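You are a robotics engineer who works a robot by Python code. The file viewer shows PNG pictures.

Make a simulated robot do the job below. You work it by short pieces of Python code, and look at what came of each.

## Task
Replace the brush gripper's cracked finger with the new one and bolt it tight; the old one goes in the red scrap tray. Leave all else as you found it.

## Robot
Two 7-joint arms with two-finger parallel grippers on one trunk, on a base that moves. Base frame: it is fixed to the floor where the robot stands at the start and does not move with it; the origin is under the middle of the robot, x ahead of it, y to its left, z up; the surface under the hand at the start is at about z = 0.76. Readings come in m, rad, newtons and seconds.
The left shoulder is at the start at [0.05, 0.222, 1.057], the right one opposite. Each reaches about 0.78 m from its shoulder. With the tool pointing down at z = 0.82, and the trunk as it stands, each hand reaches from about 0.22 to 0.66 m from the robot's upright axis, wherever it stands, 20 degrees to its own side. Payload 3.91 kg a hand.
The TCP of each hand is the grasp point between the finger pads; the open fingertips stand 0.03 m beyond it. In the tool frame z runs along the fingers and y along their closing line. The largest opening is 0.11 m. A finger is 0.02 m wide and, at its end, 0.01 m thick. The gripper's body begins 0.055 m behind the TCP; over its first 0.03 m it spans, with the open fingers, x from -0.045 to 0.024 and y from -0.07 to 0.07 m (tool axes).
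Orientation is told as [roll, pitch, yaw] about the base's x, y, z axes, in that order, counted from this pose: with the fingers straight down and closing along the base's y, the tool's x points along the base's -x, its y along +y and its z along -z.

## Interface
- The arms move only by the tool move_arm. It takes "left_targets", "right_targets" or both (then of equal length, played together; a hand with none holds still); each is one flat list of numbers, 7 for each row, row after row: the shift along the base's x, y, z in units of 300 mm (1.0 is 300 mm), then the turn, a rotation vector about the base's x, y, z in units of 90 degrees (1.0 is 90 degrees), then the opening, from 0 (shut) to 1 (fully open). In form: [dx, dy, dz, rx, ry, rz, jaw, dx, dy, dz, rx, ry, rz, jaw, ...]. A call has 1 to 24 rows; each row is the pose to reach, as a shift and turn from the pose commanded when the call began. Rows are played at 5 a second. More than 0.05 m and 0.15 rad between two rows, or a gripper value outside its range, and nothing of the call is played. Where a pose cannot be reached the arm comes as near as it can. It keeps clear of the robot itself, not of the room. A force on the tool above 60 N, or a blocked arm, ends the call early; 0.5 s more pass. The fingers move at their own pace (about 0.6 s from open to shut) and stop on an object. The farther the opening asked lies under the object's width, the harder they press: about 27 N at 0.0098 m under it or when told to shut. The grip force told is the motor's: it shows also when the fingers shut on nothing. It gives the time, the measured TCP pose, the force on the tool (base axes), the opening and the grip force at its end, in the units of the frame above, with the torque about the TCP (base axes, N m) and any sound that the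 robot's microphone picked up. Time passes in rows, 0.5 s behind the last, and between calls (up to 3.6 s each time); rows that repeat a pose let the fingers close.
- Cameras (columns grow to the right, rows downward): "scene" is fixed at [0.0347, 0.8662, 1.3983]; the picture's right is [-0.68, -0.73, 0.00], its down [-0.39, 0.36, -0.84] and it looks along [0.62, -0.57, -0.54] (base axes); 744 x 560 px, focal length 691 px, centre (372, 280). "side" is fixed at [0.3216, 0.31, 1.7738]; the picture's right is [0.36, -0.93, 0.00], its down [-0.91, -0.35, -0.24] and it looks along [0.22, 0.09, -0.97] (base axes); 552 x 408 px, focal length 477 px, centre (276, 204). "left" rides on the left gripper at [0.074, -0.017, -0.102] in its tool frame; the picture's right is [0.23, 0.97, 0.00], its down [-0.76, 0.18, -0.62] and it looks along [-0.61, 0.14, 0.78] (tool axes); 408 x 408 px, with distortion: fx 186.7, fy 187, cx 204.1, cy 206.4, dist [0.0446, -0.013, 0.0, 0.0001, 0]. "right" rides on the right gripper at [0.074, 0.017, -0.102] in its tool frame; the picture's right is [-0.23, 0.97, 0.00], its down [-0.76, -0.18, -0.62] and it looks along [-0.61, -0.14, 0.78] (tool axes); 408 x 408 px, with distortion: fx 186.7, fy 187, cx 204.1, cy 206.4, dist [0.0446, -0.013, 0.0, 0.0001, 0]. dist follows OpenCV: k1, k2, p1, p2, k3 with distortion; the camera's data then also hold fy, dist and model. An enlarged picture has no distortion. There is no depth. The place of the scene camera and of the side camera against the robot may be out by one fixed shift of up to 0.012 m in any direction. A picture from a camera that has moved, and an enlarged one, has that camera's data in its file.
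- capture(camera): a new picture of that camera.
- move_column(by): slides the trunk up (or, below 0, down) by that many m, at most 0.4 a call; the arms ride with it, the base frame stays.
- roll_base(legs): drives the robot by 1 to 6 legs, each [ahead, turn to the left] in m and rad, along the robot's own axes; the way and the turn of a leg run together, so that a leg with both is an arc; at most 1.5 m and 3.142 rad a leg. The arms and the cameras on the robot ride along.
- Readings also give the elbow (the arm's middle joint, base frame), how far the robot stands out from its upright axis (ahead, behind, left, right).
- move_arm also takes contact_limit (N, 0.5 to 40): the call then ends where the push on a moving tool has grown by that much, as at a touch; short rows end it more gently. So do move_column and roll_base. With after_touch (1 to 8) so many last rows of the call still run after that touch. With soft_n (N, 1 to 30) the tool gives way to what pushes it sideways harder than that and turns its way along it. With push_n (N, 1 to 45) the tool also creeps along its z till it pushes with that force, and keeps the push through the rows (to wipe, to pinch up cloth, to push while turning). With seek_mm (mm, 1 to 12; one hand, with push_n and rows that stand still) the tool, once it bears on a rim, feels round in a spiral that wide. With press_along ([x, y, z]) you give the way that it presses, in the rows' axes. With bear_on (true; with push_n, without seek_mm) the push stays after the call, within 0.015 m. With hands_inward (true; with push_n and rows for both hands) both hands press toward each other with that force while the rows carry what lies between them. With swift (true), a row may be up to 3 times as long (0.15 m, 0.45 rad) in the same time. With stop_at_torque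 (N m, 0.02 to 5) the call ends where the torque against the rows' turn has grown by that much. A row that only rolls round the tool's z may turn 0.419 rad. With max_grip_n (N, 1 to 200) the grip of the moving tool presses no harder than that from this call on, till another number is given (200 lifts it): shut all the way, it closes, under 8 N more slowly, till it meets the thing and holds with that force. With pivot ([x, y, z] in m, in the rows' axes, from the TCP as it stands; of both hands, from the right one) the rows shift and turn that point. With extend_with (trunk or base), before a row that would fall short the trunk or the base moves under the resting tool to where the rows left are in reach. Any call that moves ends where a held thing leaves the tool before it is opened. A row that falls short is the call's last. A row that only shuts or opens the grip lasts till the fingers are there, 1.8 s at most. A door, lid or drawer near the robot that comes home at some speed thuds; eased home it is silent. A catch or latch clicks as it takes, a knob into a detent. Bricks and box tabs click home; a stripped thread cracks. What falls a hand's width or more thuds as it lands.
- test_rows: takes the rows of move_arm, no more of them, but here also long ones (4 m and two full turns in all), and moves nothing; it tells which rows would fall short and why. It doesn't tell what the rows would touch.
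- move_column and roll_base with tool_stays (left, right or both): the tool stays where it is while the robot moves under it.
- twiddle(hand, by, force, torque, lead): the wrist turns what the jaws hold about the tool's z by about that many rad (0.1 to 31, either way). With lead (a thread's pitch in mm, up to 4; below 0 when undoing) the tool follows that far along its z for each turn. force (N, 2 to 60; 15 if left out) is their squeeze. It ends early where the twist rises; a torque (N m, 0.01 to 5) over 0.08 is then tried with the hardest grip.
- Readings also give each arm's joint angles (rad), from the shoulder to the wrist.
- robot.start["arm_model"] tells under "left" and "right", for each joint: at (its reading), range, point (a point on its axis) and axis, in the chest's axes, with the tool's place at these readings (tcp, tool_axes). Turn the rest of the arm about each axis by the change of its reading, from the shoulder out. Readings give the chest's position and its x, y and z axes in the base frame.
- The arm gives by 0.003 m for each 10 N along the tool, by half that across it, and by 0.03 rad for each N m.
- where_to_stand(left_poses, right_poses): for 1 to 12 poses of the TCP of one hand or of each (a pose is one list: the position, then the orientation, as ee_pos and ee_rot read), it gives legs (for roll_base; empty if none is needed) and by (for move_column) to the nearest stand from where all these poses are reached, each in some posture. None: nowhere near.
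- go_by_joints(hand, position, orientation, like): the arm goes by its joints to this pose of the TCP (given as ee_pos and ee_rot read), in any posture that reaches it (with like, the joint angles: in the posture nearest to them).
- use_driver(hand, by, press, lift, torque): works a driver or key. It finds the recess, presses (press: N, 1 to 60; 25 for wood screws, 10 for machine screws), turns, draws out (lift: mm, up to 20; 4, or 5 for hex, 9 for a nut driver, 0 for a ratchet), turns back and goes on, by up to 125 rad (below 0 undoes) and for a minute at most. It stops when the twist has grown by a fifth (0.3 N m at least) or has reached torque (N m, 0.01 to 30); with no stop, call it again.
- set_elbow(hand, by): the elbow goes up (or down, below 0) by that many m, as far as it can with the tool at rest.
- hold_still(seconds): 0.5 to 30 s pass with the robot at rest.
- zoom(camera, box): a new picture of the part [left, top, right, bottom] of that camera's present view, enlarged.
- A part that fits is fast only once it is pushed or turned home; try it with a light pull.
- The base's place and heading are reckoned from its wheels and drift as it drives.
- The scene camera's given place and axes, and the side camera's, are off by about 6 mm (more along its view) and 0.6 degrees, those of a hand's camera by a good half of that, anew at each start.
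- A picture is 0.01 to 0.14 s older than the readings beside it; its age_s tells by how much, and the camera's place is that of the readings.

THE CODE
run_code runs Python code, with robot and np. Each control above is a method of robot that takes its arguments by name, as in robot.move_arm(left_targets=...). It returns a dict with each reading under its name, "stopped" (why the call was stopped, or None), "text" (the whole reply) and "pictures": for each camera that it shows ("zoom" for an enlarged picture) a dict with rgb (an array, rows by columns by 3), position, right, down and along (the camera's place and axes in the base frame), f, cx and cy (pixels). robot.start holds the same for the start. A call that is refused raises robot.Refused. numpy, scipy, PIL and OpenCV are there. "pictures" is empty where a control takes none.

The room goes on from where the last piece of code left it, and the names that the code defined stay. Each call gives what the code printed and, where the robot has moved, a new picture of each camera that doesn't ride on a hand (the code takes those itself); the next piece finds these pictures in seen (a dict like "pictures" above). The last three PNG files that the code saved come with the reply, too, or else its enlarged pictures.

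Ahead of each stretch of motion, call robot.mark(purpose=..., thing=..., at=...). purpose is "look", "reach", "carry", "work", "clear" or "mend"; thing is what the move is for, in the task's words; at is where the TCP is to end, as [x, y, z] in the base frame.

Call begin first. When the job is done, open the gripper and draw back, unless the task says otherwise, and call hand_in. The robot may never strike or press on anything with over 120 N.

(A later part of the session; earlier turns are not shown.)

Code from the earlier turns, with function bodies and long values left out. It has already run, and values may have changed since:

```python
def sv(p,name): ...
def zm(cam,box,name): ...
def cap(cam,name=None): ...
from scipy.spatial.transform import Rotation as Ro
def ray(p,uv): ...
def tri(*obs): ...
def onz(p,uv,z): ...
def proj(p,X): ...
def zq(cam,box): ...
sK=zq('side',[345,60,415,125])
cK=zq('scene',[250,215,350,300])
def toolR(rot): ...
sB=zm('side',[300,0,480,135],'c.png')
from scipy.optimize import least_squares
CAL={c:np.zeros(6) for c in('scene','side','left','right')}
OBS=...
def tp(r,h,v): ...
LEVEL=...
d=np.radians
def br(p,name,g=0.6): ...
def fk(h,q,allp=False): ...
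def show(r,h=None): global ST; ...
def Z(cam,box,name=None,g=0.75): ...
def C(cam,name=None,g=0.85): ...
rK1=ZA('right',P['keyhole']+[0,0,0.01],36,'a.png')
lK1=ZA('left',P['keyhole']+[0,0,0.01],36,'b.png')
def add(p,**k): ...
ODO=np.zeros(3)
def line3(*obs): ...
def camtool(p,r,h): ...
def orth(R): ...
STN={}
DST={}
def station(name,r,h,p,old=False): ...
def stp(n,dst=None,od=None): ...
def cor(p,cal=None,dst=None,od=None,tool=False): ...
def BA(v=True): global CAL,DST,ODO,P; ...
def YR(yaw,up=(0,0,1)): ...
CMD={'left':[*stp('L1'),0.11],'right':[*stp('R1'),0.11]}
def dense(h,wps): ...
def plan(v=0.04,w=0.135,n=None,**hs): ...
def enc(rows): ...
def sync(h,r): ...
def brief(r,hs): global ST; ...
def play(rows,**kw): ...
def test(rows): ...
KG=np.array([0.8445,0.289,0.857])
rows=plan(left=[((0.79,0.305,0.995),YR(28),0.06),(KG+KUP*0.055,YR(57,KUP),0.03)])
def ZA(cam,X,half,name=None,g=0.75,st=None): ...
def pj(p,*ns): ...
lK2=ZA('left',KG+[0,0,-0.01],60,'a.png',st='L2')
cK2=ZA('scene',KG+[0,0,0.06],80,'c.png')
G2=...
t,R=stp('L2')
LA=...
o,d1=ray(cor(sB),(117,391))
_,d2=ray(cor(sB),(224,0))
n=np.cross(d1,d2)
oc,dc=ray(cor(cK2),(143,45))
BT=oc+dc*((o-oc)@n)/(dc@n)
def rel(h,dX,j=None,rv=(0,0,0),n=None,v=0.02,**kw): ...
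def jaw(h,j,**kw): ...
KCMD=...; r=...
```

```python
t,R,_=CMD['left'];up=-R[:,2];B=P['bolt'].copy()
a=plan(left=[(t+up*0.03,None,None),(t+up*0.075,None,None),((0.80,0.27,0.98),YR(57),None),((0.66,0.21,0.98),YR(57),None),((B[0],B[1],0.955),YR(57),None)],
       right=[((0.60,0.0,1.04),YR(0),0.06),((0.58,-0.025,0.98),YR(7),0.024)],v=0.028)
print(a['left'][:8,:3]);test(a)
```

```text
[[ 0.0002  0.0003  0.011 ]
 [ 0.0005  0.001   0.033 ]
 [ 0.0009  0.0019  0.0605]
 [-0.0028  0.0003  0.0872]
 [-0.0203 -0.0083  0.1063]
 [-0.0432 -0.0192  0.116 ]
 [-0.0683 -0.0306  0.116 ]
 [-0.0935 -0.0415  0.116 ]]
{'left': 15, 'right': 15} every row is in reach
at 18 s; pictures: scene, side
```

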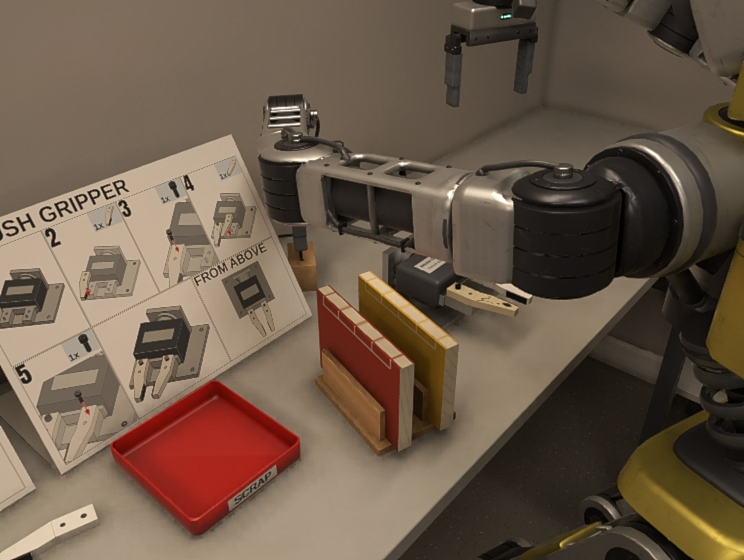

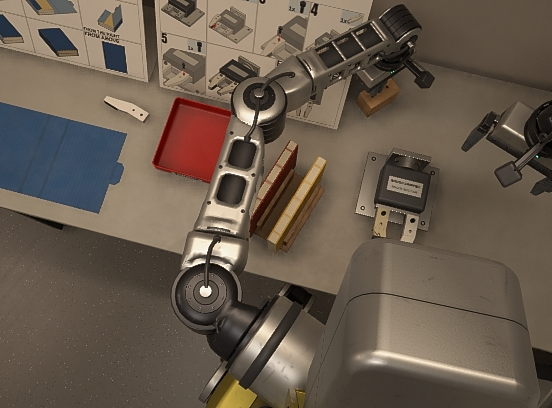

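```python
robot.mark(purpose='carry',thing='hex key',at=[float(B[0]),float(B[1]),0.93])
r=rel('left',up*0.07,v=0.018)
lK4=ZA('left',tp(r,'left',(0,0,0.07)),45,'a.png',st='L4')
rK4=ZA('right',tp(r,'left',(0,0,0.07)),45,'b.png',st='R1')
cK4=ZA('scene',tp(r,'left',(0,0,0.08)),42,'c.png')
for p in(lK4,rK4,cK4):pj(p,'keyhole','hole2','blkB')
```

```text
left pos [0.845, 0.2925, 0.9344] cmd [0.8442 0.2913 0.934 ] rot [-0.002, 0.028, 0.995] F [-1.0, -0.2, 0.3] T [0.02, -0.03, 0.0] grip 0.0045 26.9 
   q [1.557, 0.487, -1.506, 0.906, -1.587, 1.604, -1.484] elbow [0.6092, 0.4607, 1.1136]
t 20.0 chest [0.213, 0.203, 1.1176] ["left joints allow a turn about the tool's z of: [1.396, -4.363]", 'stops so far: 1']
left {'keyhole': [200.0, 108.0], 'hole2': [50.0, 66.0], 'blkB': [298.0, 44.0]}
right {'keyhole': [126.0, 160.0], 'hole2': [81.0, 239.0], 'blkB': [105.0, 110.0]}
scene {'keyhole': [394.0, 436.0], 'hole2': [386.0, 355.0], 'blkB': [488.0, 470.0]}
at 20 s; pictures: scene, side, a.png, b.png, c.png
```

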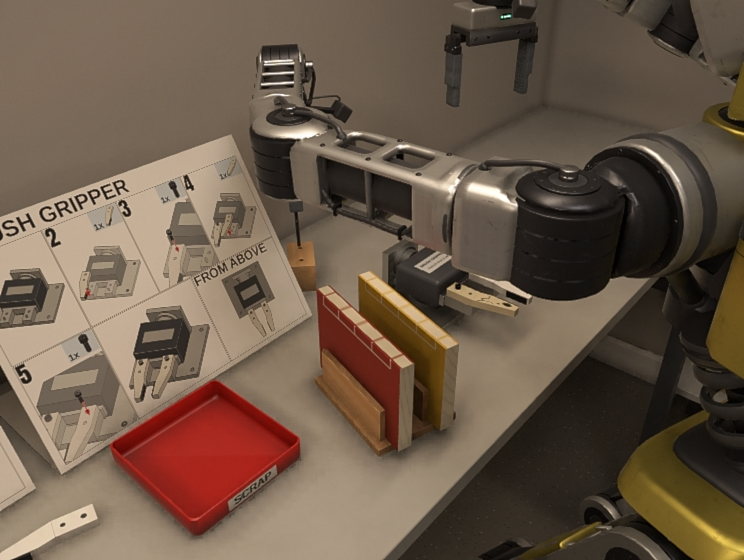

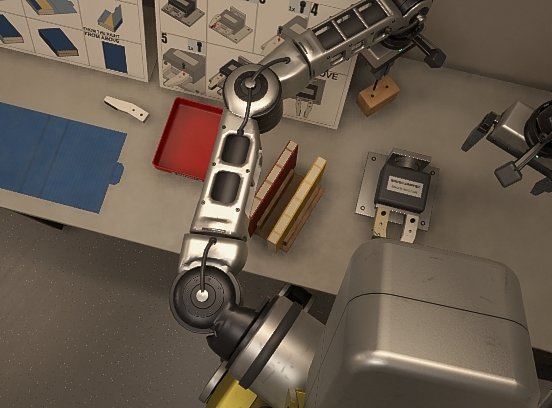

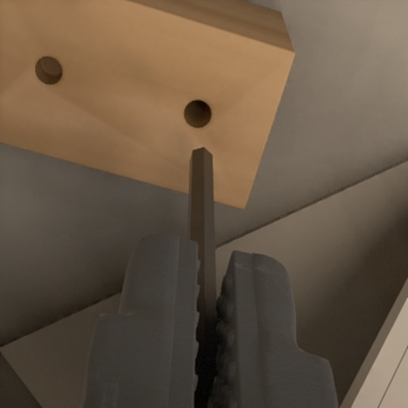

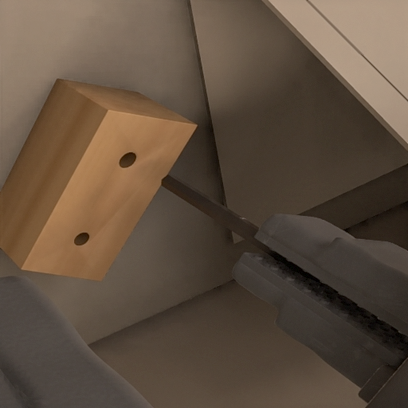

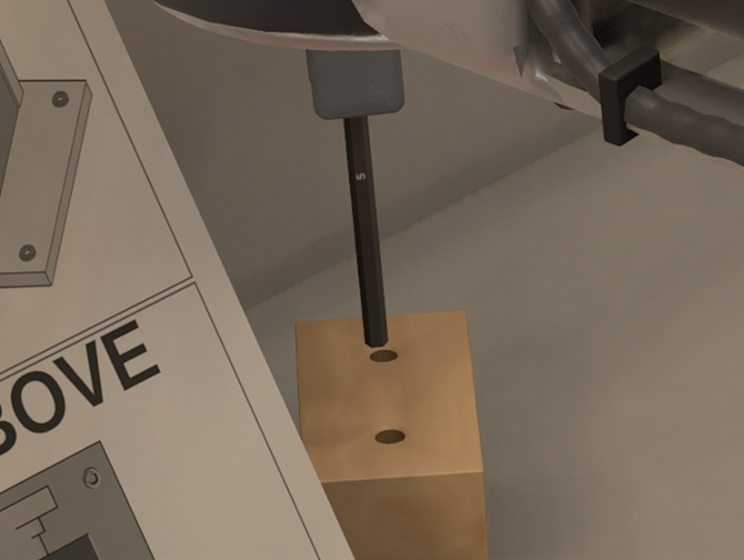

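```python
add(lK4,kh=(197.5,113.5),h2=(49,70),bB=(295,52),bA=(245,209),tip4=(201.5,153))
add(rK4,kh=(128,160),h2=(82,239),bB=(108,110),bA=(197,124),tip4=(165,180))
add(cK4,kh=(390,436.5),h2=(383.5,355.5),bB=(483,471),tip4=(376,342))
G2+=[(cK4,(316,121),'L4',np.array([-.01,.0123,.03])),(cK4,(406,116),'L4',np.array([.01,.0123,.03]))]
LEVEL[1]+=['kh','h2','bB','bA']
BA();t,R=stp('L4');TIP=R.T@(P['tip4']-t);print('tip',TIP,P['kh'],P['keyhole'],P['bolt'])
B=P['bolt'].copy()
if abs(TIP[2]-0.09)<0.012:
    a=plan(left=[((0.80,0.27,0.965),YR(57),None),((0.66,0.21,0.965),YR(57),None),((B[0],B[1],B[2]+TIP[2]+0.018),YR(57),None)],
       right=[((0.60,0.0,1.04),YR(0),0.06),((0.58,-0.025,0.98),YR(7),0.024)],v=0.032)
    r=play(a)
    lB5=ZA('left',B,45,'a.png',st='L5')
    rB5=ZA('right',B,34,'b.png',st='R5')
    cB5=ZA('scene',B,42,'c.png')
    for p in(lB5,rB5,cB5):pj(p,'bolt','dow','bolt2','dow2','oc1','oc2','ok1','ok2')
```

```text
bolt side None [ 2.0845 -0.4764]
otip1 right R0 [ 1.6772 -2.9591]
gtip1 right R0 [0.8881 2.7075]
tip4 scene None [2.4197 0.6079]
gcp left L0 [-3.3171 -0.1715]
gcp scene R1 [ 2.5249 -0.8211]
gcp left L2 [ 2.7667 -1.1977]
gcp left L2 [-2.8905 -1.4802]
gcp left L2 [-3.9271  6.2696]
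gcp scene L4 [-2.368  -2.7573]
tip [-0.0008 -0.0007  0.0978] [0.8446 0.288  0.8095] [0.844  0.2871 0.8095] [0.5969 0.1844 0.8327]
left pos [0.5959, 0.1851, 0.9472] cmd [0.5969 0.1844 0.9485] rot [-0.001, -0.002, 0.996] F [0.8, 0.6, 0.9] T [0.01, 0.02, 0.0] grip 0.0045 26.8 
   q [1.585, 0.538, -1.518, 1.963, -1.538, 1.621, -0.475] elbow [0.6052, 0.4717, 1.1209]
right pos [0.5801, -0.0256, 0.979] cmd [ 0.58  -0.025  0.98 ] rot [-0.002, -0.004, 0.119] F [0.1, -0.2, 0.7] T [-0.02, 0.03, -0.03] grip 0.024 0.0 
   q [1.674, 0.684, -1.524, 1.892, -1.463, 1.651, -2.29] elbow [0.4009, -0.2512, 1.1432]
t 22.5 chest [0.213, 0.2029, 1.1177] ["left joints allow a turn about the tool's z of: [2.443, -3.491]", "right joints allow a turn about the tool's z of: [5.236, -0.698]", 'stops so far: 1']
left {'bolt': [204.0, 202.0], 'dow': [283.0, 156.0], 'bolt2': [80.0, -47.0], 'dow2': [172.0, -105.0], 'oc1': [186.0, 253.0], 'oc2': [144.0, 172.0], 'ok1': [336.0, 179.0], 'ok2': [301.0, 91.0]}
right {'bolt': [205.0, 204.0], 'dow': [220.0, 83.0], 'bolt2': [-101.0, 269.0], 'dow2': [-99.0, 155.0], 'oc1': [231.0, 237.0], 'oc2': [111.0, 262.0], 'ok1': [302.0, 12.0], 'ok2': [169.0, 43.0]}
scene {'bolt': [372.0, 280.0], 'dow': [453.0, 337.0], 'bolt2': [519.0, 172.0], 'dow2': [599.0, 226.0], 'oc1': [297.0, 306.0], 'oc2': [358.0, 262.0], 'ok1': [462.0, 377.0], 'ok2': [520.0, 331.0]}
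at 23 s; pictures: scene, side, a.png, b.png, c.png
```

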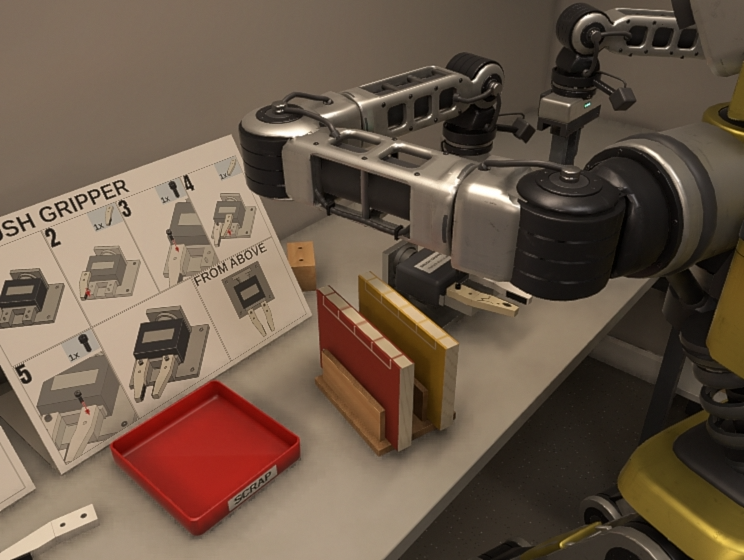

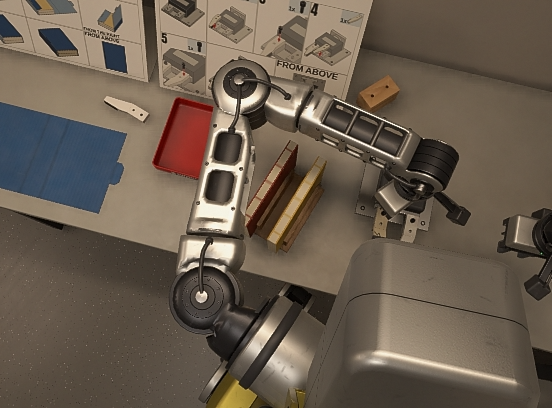

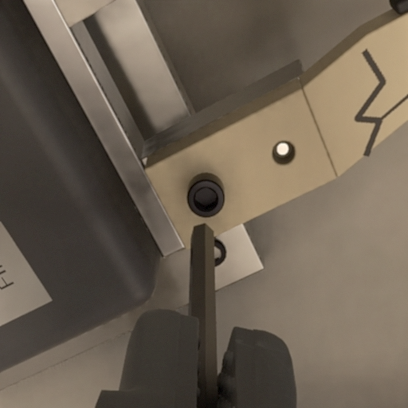

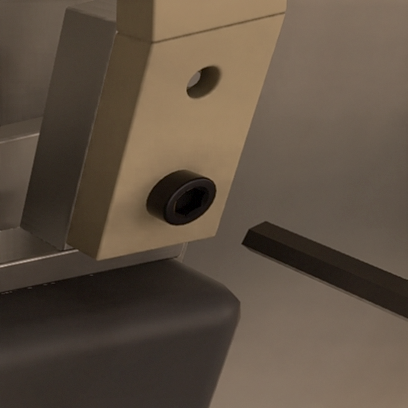

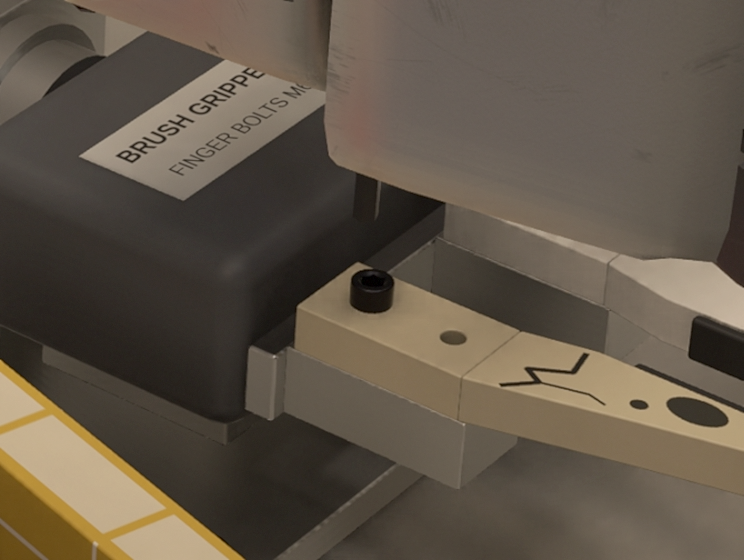

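```python
def shifted(p,X,uv):
    q=cor(p);e=np.array(uv)-proj(q,X);q['cx']+=e[0];q['cy']+=e[1];return q
qs=[shifted(lB5,B,(206,198.5)),shifted(rB5,B,(191.5,201.5)),shifted(cB5,B,(372.5,280.5))]
X,e=tri((qs[0],(202.5,230)),(qs[1],(255,235)),(qs[2],(367,214)));print(X-B,e)
t,R=stp('L5');print(t+R@TIP-B)
p=ZA('left',B,12,'a.png',g=0.45,st='L5');lBz=p
p=ZA('scene',B+[0,0,0.008],12,'b.png',g=0.45);cBz=p
# body front edge
print([onz(qs[0],uv,0.8153)-B for uv in((163,257),(184,248),(22,0))])
```

```text
[0.0015 0.0013 0.0172] [0.0003, 0.0001, 0.0004]
[0.0007 0.0008 0.0171]
[array([ 0.0195,  0.0173, -0.0174]), array([ 0.0129,  0.0168, -0.0174]), array([ 0.0278, -0.0538, -0.0174])]
at 23 s; pictures: a.png, b.png
```

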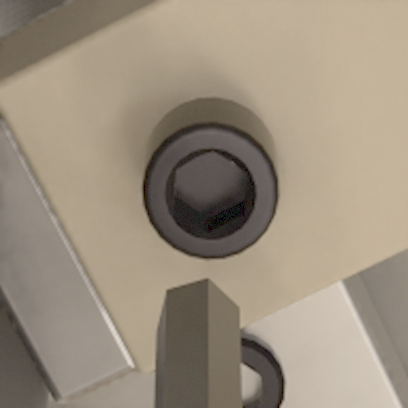

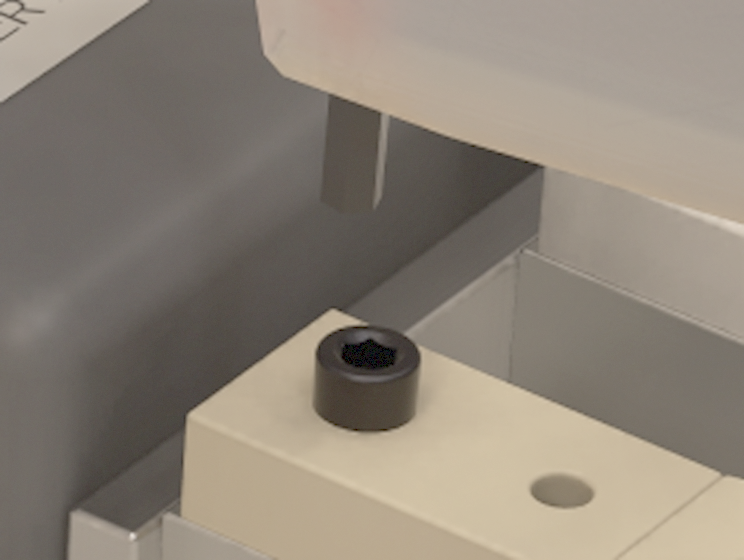

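```python
robot.mark(purpose='work',thing="cracked finger's bolt",at=[float(B[0]),float(B[1]),0.927])
r=rel('left',(-0.0012,-0.0011,-0.011),rv=(0,0,d(11)),n=3)
def tipcheck(st,Bx=None):
    Bx=B if Bx is None else Bx
    a=ZA('left',Bx,14,'a.png',g=0.5,st=st);b=ZA('right',Bx,14,'b.png',g=0.5);c=ZA('scene',Bx+[0,0,0.004],12,'c.png',g=0.5)
    return a,b,c
tc=tipcheck('L6');S6=r
```

```text
left pos [0.5964, 0.1842, 0.9383] cmd [0.5957 0.1833 0.9375] rot [0.003, 0.002, 1.192] F [0.5, 0.1, -0.1] T [0.01, -0.02, 0.0] grip 0.0045 27.5 
   q [1.566, 0.532, -1.531, 1.96, -1.557, 1.607, -0.279] elbow [0.6058, 0.4717, 1.1172]
t 23.5 chest [0.213, 0.203, 1.1177] ["left joints allow a turn about the tool's z of: [2.618, -3.316]", 'stops so far: 1']
at 23 s; pictures: scene, side, a.png, b.png, c.png
```

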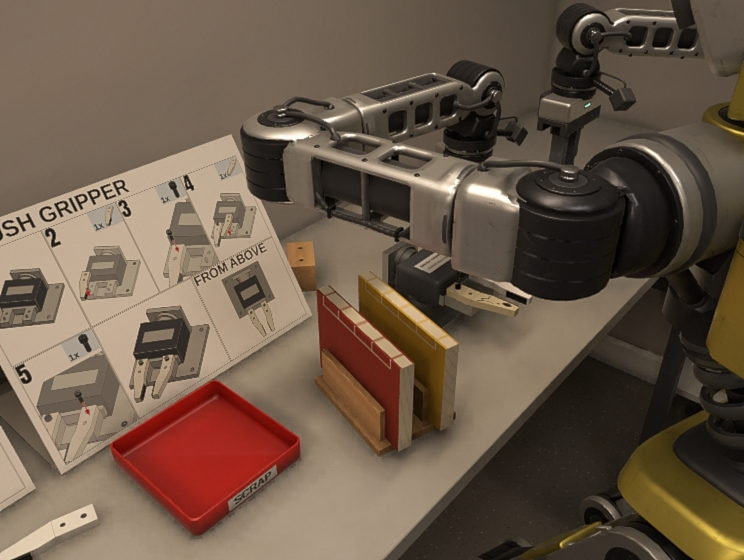

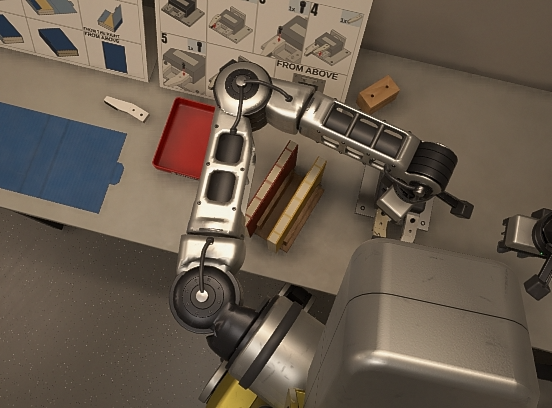

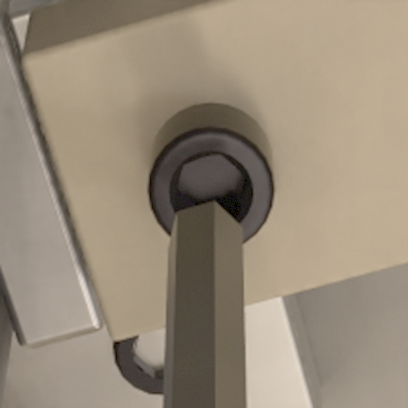

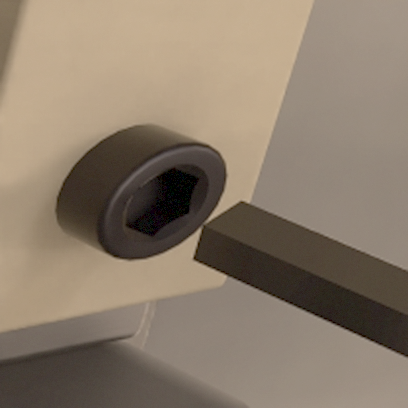

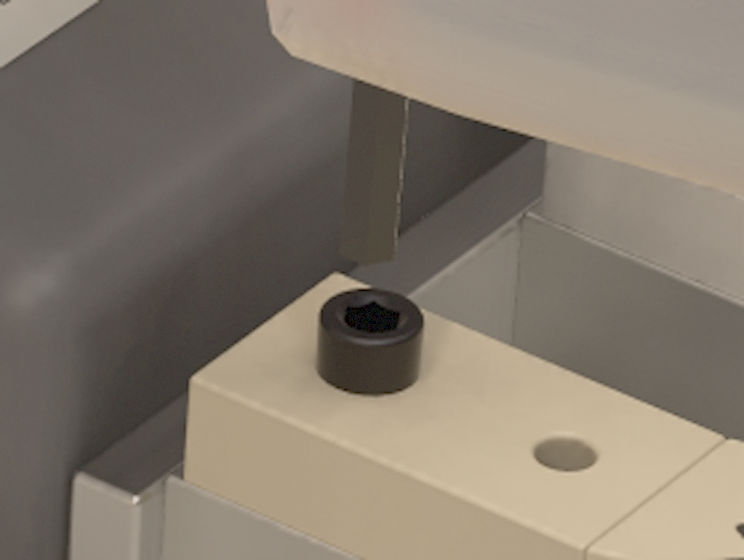

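```python
def tipoff(tc,bs,ts,Bx=None):
    Bx=B if Bx is None else Bx
    X,e=tri(*[(shifted(p,Bx,b),t_) for p,b,t_ in zip(tc,bs,ts)]);print('tip-bolt',X-Bx,e);return X-Bx
o=tipoff(tc,[(211,190),(162.5,201),(372,317)],[(206,225),(219,231),(368,252)])
DCMD=[CMD['left'][0].copy(),CMD['left'][1].copy()]
if np.hypot(*o[:2])<0.0016:
    r=robot.use_driver(hand='left',by=-5.0,press=10,lift=5);sync('left',r);brief(r,['left'])
    tc=tipcheck('L7')
```

```text
tip-bolt [0.0005 0.0002 0.0069] [0.0002, 0.0001, 0.0003]
left pos [0.5945, 0.184, 0.9338] cmd [0.5945 0.184  0.9338] rot [0.004, -0.007, -2.379] F [0.1, -0.7, -0.7] T [0.0, 0.01, 0.0] grip 0.0045 26.9 
   q [1.457, 0.532, -1.403, 1.967, -1.62, 1.7, 2.429] elbow [0.6049, 0.4745, 1.0863]
t 86.5 chest [0.2121, 0.2029, 1.1121] ['stops so far: 1', 'turned: -1.937']
at 87 s; pictures: scene, side, a.png, b.png, c.png
```

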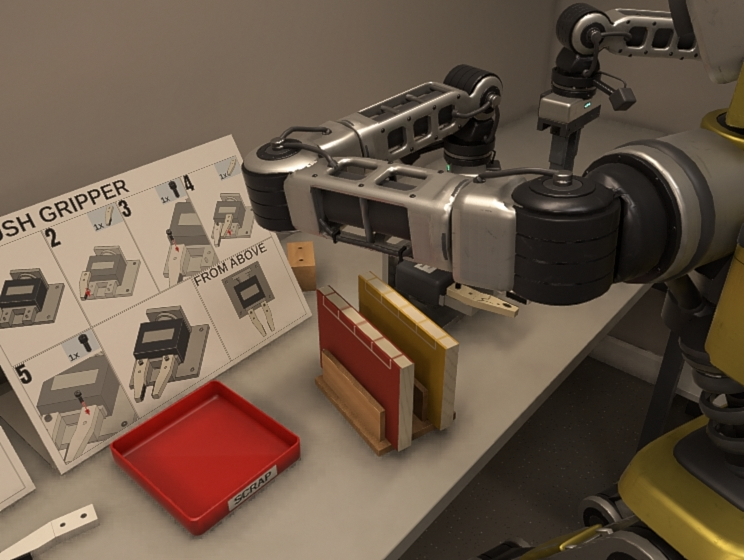

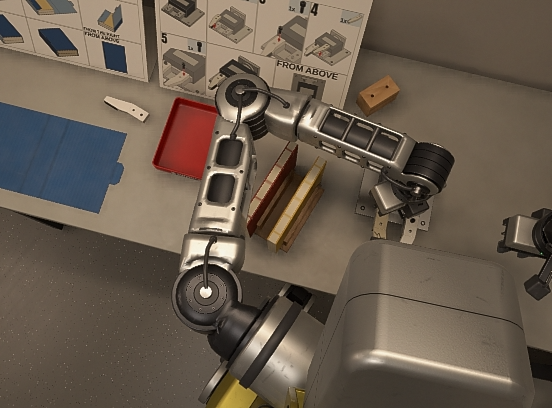

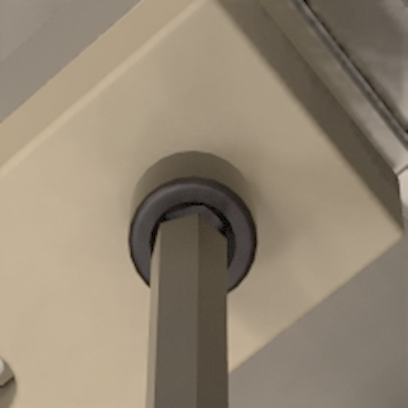

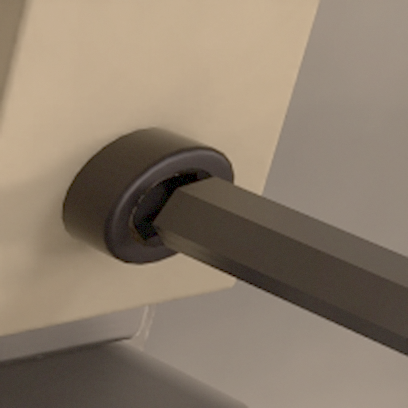

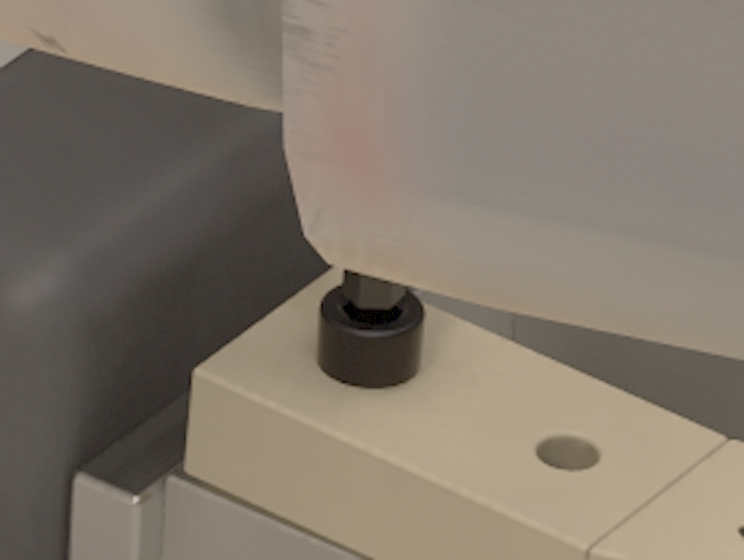

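```python
t,R,_=CMD['left'];KUPv=-KCMD[1][:,2];KH=KCMD[0]+np.array([0.0006,0.0009,0])
a=plan(w=0.142,left=[(t+[0,0,0.008],YR(222),None),(t+[0.01,0.003,0.028],YR(205),None),((0.70,0.215,0.965),YR(140),None),((0.81,0.265,0.955),YR(78),None),(KH+KUPv*0.056,KCMD[1],None)],
  right=[((0.582,0.02,0.965),YR(-4),None),((0.594,0.16,0.91),YR(-33),None),((B[0],B[1],0.877),YR(-38),0.02)])
print(len(a['left']));test(a)
robot.mark(purpose='carry',thing='hex key',at=KH.tolist())
r=play(a)
lK8=ZA('left',P['kh'],30,'a.png',st='L8');pj(lK8,'kh','h2')
rB8=ZA('right',B+[0,0,0.005],45,'b.png',st='R8');pj(rB8,'bolt','dow')
cB8=ZA('scene',B+[0,0,0.005],30,'c.png');pj(cB8,'bolt','dow')
```

```text
23
{'left': 23, 'right': 23} every row is in reach
left pos [0.8466, 0.2918, 0.9196] cmd [0.8446 0.2918 0.92  ] rot [-0.007, 0.032, 0.993] F [0.6, 0.3, -0.2] T [-0.04, 0.02, -0.02] grip 0.0045 26.9 
   q [1.501, 0.48, -1.415, 0.895, -1.663, 1.616, -1.496] elbow [0.608, 0.4587, 1.0958]
right pos [0.5975, 0.1834, 0.8774] cmd [0.5969 0.1844 0.877 ] rot [-0.002, -0.003, -0.659] F [-0.6, 0.5, 0.3] T [-0.01, 0.0, -0.01] grip 0.0214 0.0 
   q [1.517, 0.026, -1.658, 1.559, -1.625, 1.485, -1.19] elbow [0.4979, -0.0844, 1.0949]
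t 91.6 chest [0.2121, 0.203, 1.1121] ["left joints allow a turn about the tool's z of: [1.396, -4.538]", "right joints allow a turn about the tool's z of: [4.189, -1.745]", 'stops so far: 1']
left {'kh': [204.0, 203.0], 'h2': [-32.0, 134.0]}
right {'bolt': [204.0, 190.0], 'dow': [104.0, 118.0]}
scene {'bolt': [370.0, 307.0], 'dow': [484.0, 386.0]}
at 92 s; pictures: scene, side, a.png, b.png, c.png
```

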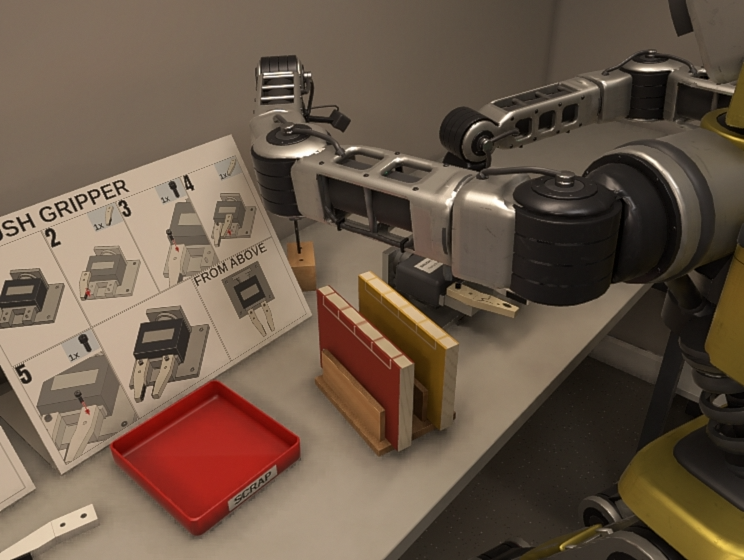

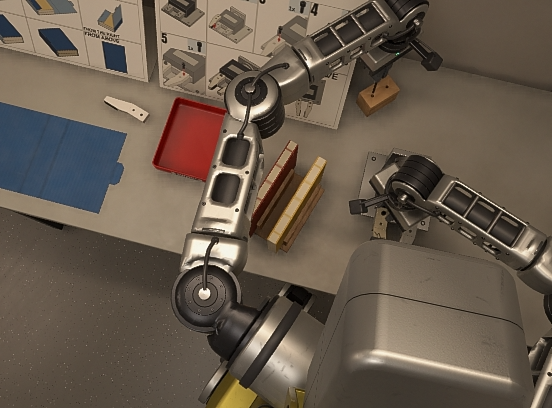

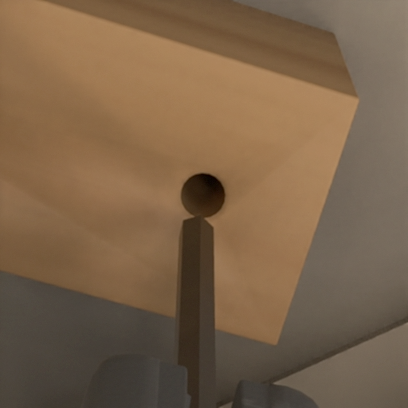

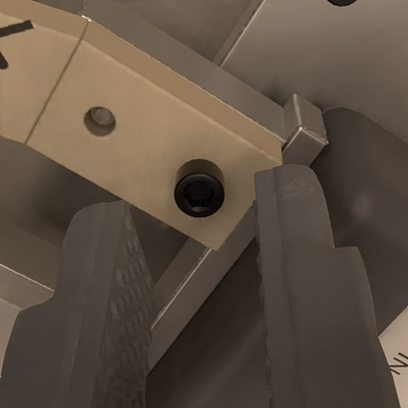

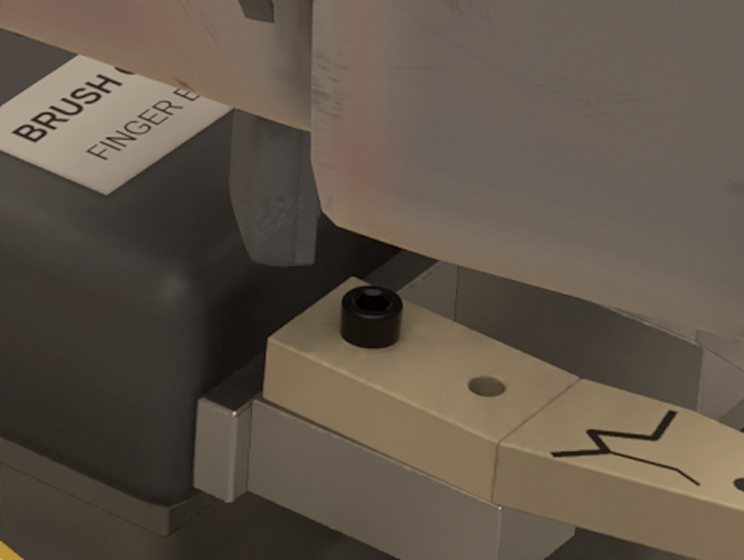

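```python
add(lB5,bolt=(206,198.5),dow=(283.5,152.5),oc2=(144.5,169),ok1=(337,177),ok2=(301,89))
add(rB5,bolt=(191.5,201.5),dow=(204,81.5),oc1=(215,236),oc2=(97,261),ok1=(285,11),ok2=(153,42))
add(rB8,b8=(199.5,195),d8=(100,121),c18=(279,167),c28=(217,250),k18=(87,36),k28=(26,144))
add(cB8,b8=(372,300),d8=(487,386),c18=(267,339),c28=(355,276),k18=(497,442),k28=(580,378))
G2+=[(rB8,(255,171),'R8',np.array([.01,.0107,.03])),(rB8,(128,199),'R8',np.array([.01,-.0107,.03])),(cB8,(314,266),'R8',np.array([.01,.0107,.03]))]
INT={c:np.zeros(3) for c in CAL}
_cor=cor
def cor(p,cal=None,dst=None,od=None,tool=False,it=None):
    q=_cor(p,cal,dst,od,tool);k=(it or INT)[p['cam']];f=p['f']
    q['f']=f*(1+k[0]);q['fy']=p.get('fy',f)*(1+k[0]);q['cx']=p['cx']+f*k[1];q['cy']=p['cy']+f*k[2];return q
def BA(v=True):
    global CAL,P,ODO,DST,INT
    names=[n for n in OBS if len(OBS[n])>1];cams=list(CAL);sts=list(STN);k0=27+6*len(sts)
    x0=np.concatenate([CAL[c] for c in cams]+[ODO]+[DST[s] for s in sts]+[P[n] if n in P else tri(*[(cor(p),uv) for p,uv in OBS[n]])[0] for n in names]+[INT[c] for c in cams])
    def un(x): return {c:x[6*i:6*i+6] for i,c in enumerate(cams)},x[24:27],{s:x[27+6*i:33+6*i] for i,s in enumerate(sts)},{n:x[k0+3*i:k0+3+3*i] for i,n in enumerate(names)},{c:x[-12:][3*i:3*i+3] for i,c in enumerate(cams)}
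    def res(x,v=False):
        cal,od,dst,pts,it=un(x);r=[];cc={}
        def Cc(p):
            if id(p) not in cc: cc[id(p)]=cor(p,cal,dst,od,it=it)
            return cc[id(p)]
        for n in names:
            for p,uv in OBS[n]:
                q=Cc(p);e=proj(q,pts[n])-uv
                s=np.hypot(1,0.0001*p['f']/((pts[n]-q['position'])@q['along']));r+=list(e/s)
                if v and np.abs(e).max()>2*s: print(n,p['cam'],p.get('st'),e)
        for p,uv,s,X in G2:
            t,R=stp(s,dst,od);e=proj(Cc(p),t+R@X)-uv;r+=list(e/2.)
            if v and np.abs(e).max()>3: print('gcp',p['cam'],s,e)
        for L in LEVEL:
            z=np.array([pts[n][2] for n in L]);r+=list((z-z.mean())/0.0002)
        for s in sts:r+=list(dst[s][:3]/0.0007)+list(dst[s][3:]/0.002)
        for c in cams:
            f=c in('scene','side');r+=list(cal[c][:3]/(0.012 if f else 0.003))+list(cal[c][3:]/(0.015 if f else 0.006))+list(it[c]/0.008)
        return np.array(r)
    s=least_squares(res,x0,x_scale=0.001,loss='soft_l1',f_scale=2,max_nfev=8);res(s.x,v)
    CAL,ODO,DST,P,INT=un(s.x)
BA()
for c in CAL:print(c,CAL[c],INT[c])
for s in DST:print(s,DST[s])
for n in('kh','blkBb','nbolt','ndow','nc2b','bolt','dow','b8','d8','c18','k18'):print(n,P[n])
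t,R=stp('R8');print('bolt in tool',R.T@(P['b8']-t),P['b8']-t)
t,R=stp('L4');TIP=R.T@(P['tip4']-t);print('tip',TIP)
```

```text
otip1 right R0 [ 1.7043 -2.8541]
gtip1 right R0 [0.99   2.8041]
tip4 scene None [2.2372 0.5681]
c18 right R8 [2.5407 0.3983]
k18 right R8 [-3.0027  0.4208]
k18 scene None [-2.474   0.2527]
gcp left L0 [-3.2819 -0.2544]
gcp left L2 [-3.8701  6.169 ]
gcp right R8 [-4.8749 -1.0699]
gcp right R8 [ 0.3937 -3.6034]
gcp scene R8 [ 5.132  -1.0567]
scene [-0.0059 -0.0056  0.0146 -0.0037 -0.0024  0.0031] [-0.0001  0.     -0.    ]
side [ 0.0001  0.0011  0.0025 -0.001  -0.0008 -0.006 ] [-0.0001 -0.     -0.    ]
left [ 0.0014  0.0002  0.0005  0.0043  0.0038 -0.0067] [ 0.     -0.0001 -0.0001]
right [ 0.0016 -0.0018 -0.0006  0.0045  0.0042 -0.0024] [-0.     -0.0001 -0.    ]
L0 [ 0.0001 -0.0005  0.0004 -0.0013  0.     -0.0002]
R0 [-0.0001  0.0004 -0.     -0.      0.0003  0.0004]
L1 [ 0.0003  0.0001  0.      0.0007 -0.0002  0.0014]
R1 [ 0.0002 -0.0004 -0.001  -0.      0.     -0.001 ]
L2 [-0.0002  0.      0.0003 -0.      0.0002 -0.0004]
L3 [-0.  0. -0.  0.  0. -0.]
L4 [-0.0003 -0.0001 -0.0002 -0.0002  0.0002  0.    ]
L5 [ 0.0003  0.0003  0.0002  0.     -0.0001  0.    ]
R5 [ 0.0002  0.0015  0.0011  0.0006 -0.     -0.    ]
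L6 [-0.  0.  0. -0. -0. -0.]
L7 [-0.  0.  0.  0.  0.  0.]
L8 [-0. -0. -0.  0.  0.  0.]
R8 [ 0.0003  0.0003  0.0001  0.     -0.      0.    ]
kh [0.8446 0.288  0.8095]
blkBb [0.816  0.2803 0.76  ]
nbolt [0.6297 0.7569 0.7714]
ndow [0.6337 0.7784 0.7714]
nc2b [0.6159 0.7476 0.76  ]
bolt [0.5966 0.1843 0.8327]
dow [0.5748 0.1816 0.8269]
b8 [0.5969 0.1837 0.8336]
d8 [0.5749 0.1809 0.8266]
c18 [0.6079 0.1953 0.8259]
k18 [0.5638 0.1921 0.8266]
bolt in tool [ 0.0003 -0.0005  0.0436] [-0.0005 -0.0004 -0.0436]
tip [-0.0009 -0.0007  0.0978]
at 92 s; pictures: none, as the robot has not moved
```

```python
robot.mark(purpose='reach',thing="cracked finger's bolt",at=[0.5969,0.1837,0.8587])
r=play({'right':np.array([[-0.0002,-0.0002,-0.004,0,0,0,0.016],[-0.0005,-0.0004,-0.012,0,0,0,0.016],[-0.0005,-0.0004,-0.0185,0,0,0,0.016]])},contact_limit=4)
rB9=ZA('right',P['b8'],30,'b.png',st='R9',g=0.55)
cB9=ZA('scene',P['b8'],16,'c.png',g=0.55)
```

```text
right pos [0.5973, 0.1833, 0.8589] cmd [0.5964 0.184  0.8585] rot [-0.002, -0.002, -0.666] F [-0.8, 0.3, -0.2] T [0.0, 0.01, 0.01] grip 0.0161 0.1 
   q [1.485, 0.023, -1.686, 1.546, -1.655, 1.456, -1.185] elbow [0.4957, -0.0845, 1.0864]
t 92.7 chest [0.2121, 0.2029, 1.1121] ["right joints allow a turn about the tool's z of: [4.189, -1.745]", 'stops so far: 1']
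at 93 s; pictures: scene, side, b.png, c.png
```

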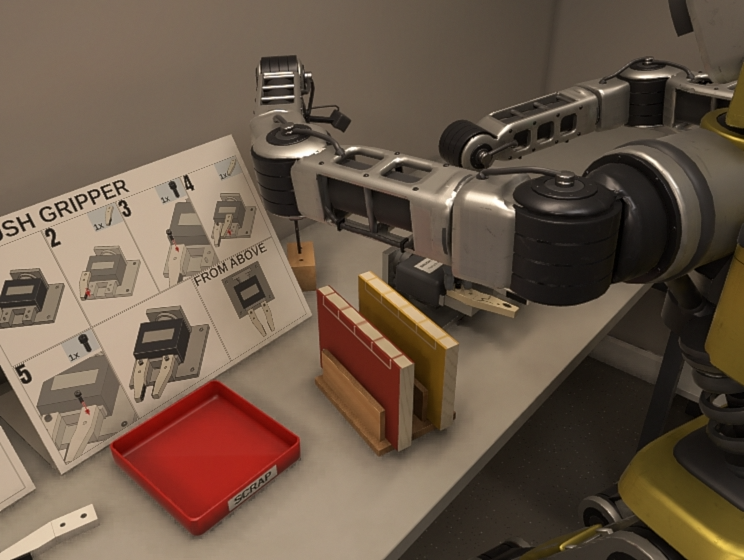

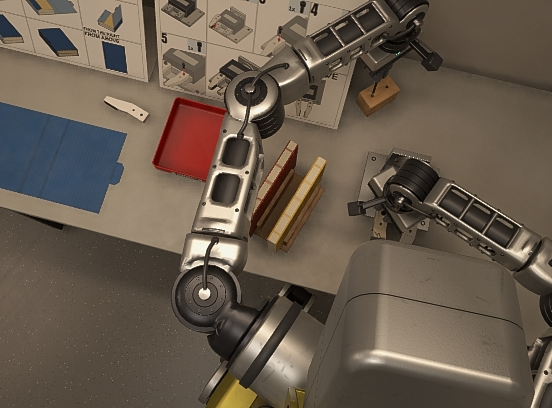

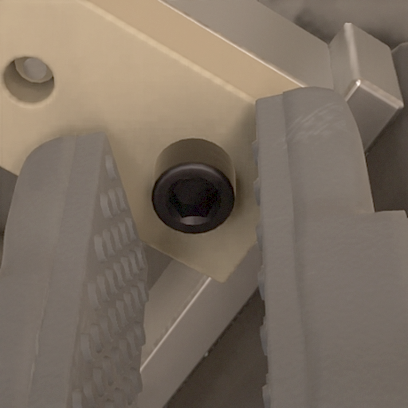

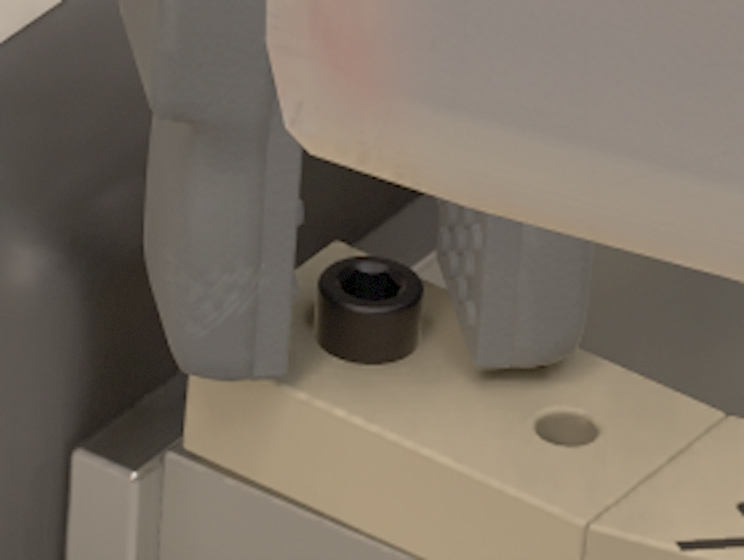

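```python
robot.mark(purpose='work',thing="cracked finger's bolt",at=[0.5969,0.1837,0.867])
S9=ST;RCMD9=[CMD['right'][0].copy(),CMD['right'][1].copy()]
r=robot.twiddle(hand='right',by=-12.6,force=15,lead=-1.0);sync('right',r);CMD['right'][2]=r['right_grip_width'];brief(r,['right'])
p=ZA('right',P['b8'],30,'b.png',g=0.55)
p=ZA('scene',P['b8'],16,'c.png',g=0.55)
```

```text
right pos [0.5963, 0.1834, 0.8633] cmd [0.5963 0.1834 0.8633] rot [0.005, 0.008, -0.615] F [-0.2, -0.8, -0.4] T [-0.01, 0.0, -0.04] grip 0.0166 0.0 
   q [1.499, 0.03, -1.688, 1.553, -1.635, 1.443, -1.236] elbow [0.4975, -0.0874, 1.0903]
t 119.9 chest [0.2122, 0.2029, 1.1122] ['stops so far: 1', 'fingers rolled: -12.601', 'strokes: 5']
at 120 s; pictures: scene, side, b.png, c.png
```

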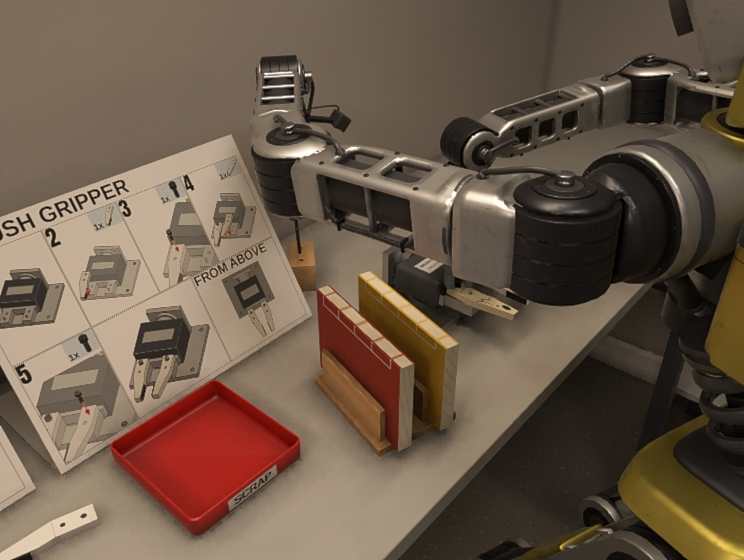

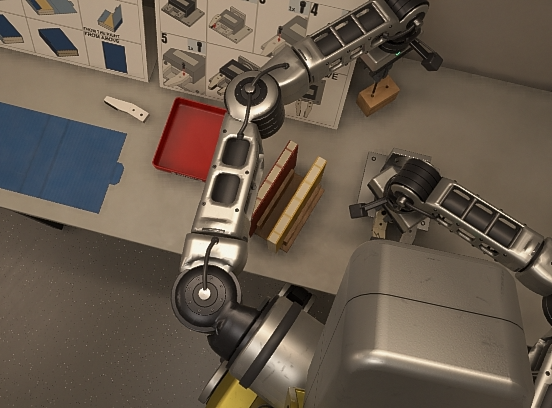

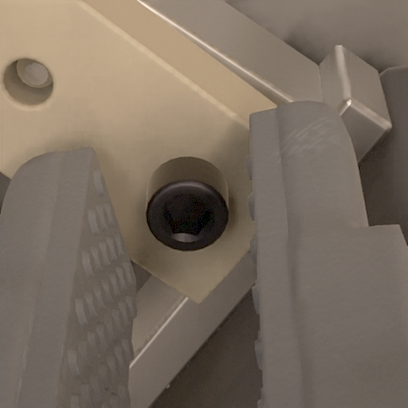

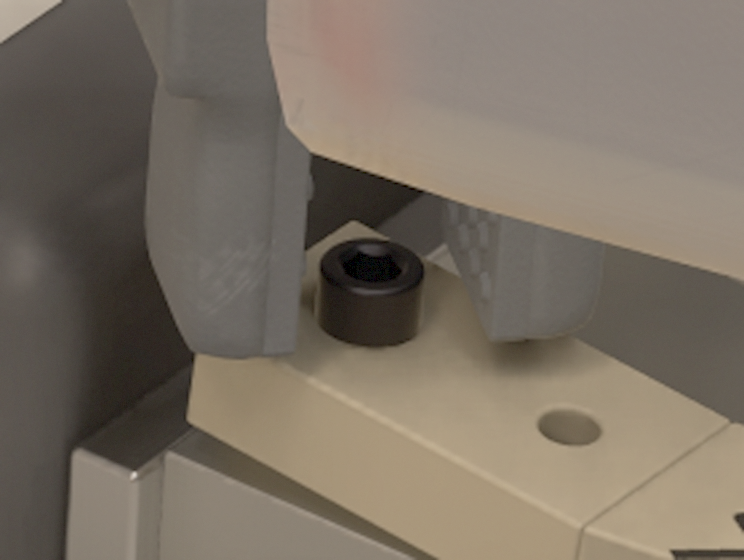

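```python
t,R,_=CMD['right']
r=play(plan(n=2,right=[((0.5969,0.1835,0.8616),YR(-35.3),None)]))
r=robot.twiddle(hand='right',by=-25,force=15,lead=-1.0);sync('right',r);CMD['right'][2]=r['right_grip_width'];brief(r,['right'])
p=ZA('right',P['b8']+[0,0,0.006],30,'b.png',g=0.55)
p=ZA('scene',P['b8'],16,'c.png',g=0.55)
p=ZA('scene',P['d8'],40,'a.png',g=0.55)
```

```text
right pos [0.5959, 0.1847, 0.8598] cmd [0.5969 0.1835 0.8616] rot [0.004, 0.002, -0.618] F [0.7, -0.2, 0.0] T [0.02, 0.02, -0.05] grip 0.0166 0.2 
   q [1.497, 0.026, -1.693, 1.555, -1.642, 1.443, -1.227] elbow [0.4983, -0.0842, 1.0845]
t 120.5 chest [0.2121, 0.2029, 1.1121] ["right joints allow a turn about the tool's z of: [4.189, -1.745]", 'stops so far: 1']
right pos [0.5941, 0.1842, 0.8677] cmd [0.5941 0.1842 0.8677] rot [-0.005, -0.002, 0.795] F [-0.2, -0.1, -0.1] T [0.02, 0.0, 0.0] grip 0.0088 17.5 
   q [1.531, 0.026, -1.703, 1.566, -1.616, 1.438, -2.63] elbow [0.5014, -0.0862, 1.0977]
t 149.5 chest [0.2121, 0.2029, 1.1121] ['stops so far: 1', 'fingers rolled: -13.963', 'strokes: 5', 'stopped: it has come off its thread and is still held']
at 150 s; pictures: scene, side, b.png, c.png, a.png
```

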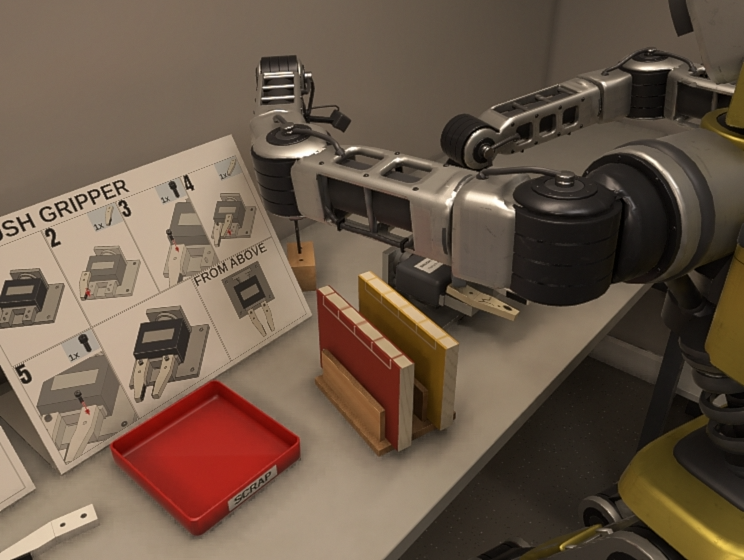

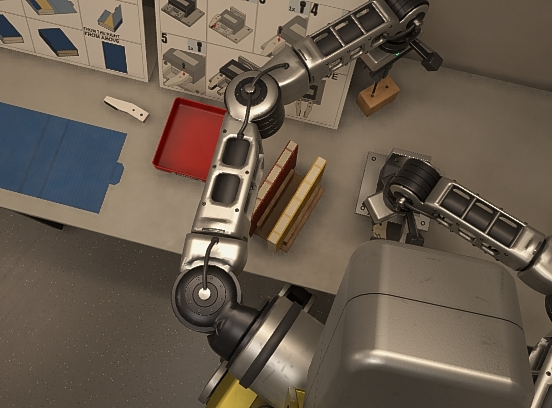

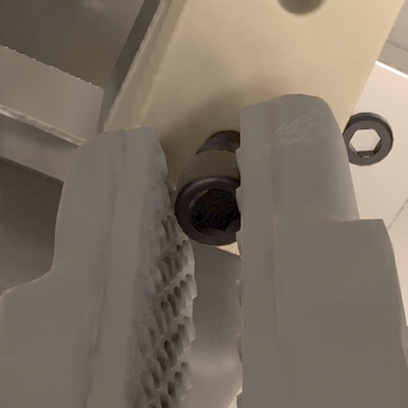

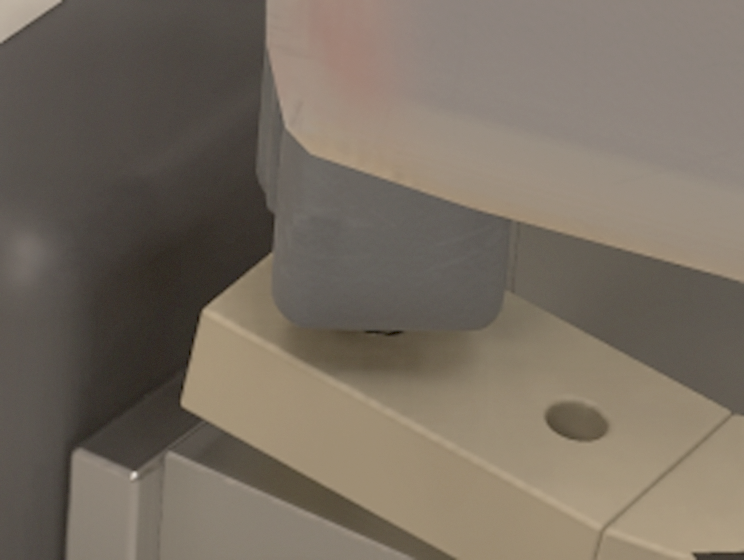

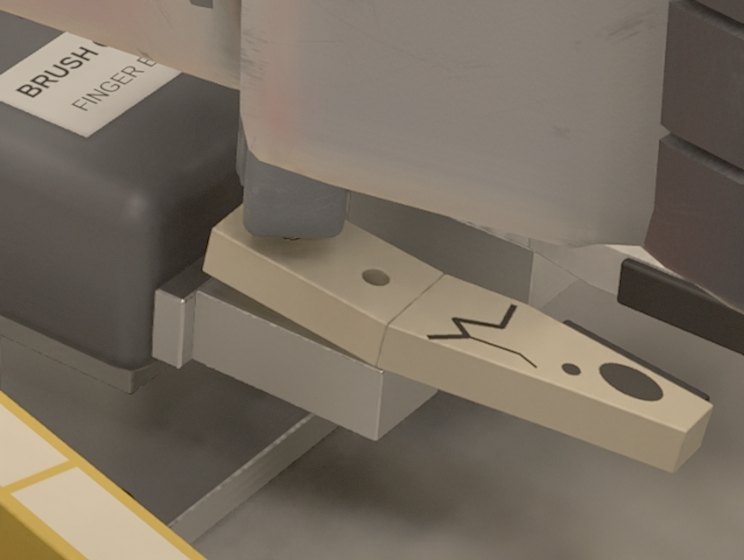

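```python
S10=ST;CMD['right'][2]=0.0088
k1=ZA('left',P['kh']+[0,0,0.005],14,'a.png',g=0.55);k2=ZA('scene',P['kh']+[0,0,0.005],14,'b.png',g=0.55);k3=ZA('side',P['kh']+[0,0,0.005],10,'c.png',g=0.55)
print(ST['left_ee_pos'],ST['left_ee_rot'])
```

```text
[0.8463, 0.2915, 0.9194] [-0.009, 0.032, 0.994]
at 150 s; pictures: a.png, b.png, c.png
```

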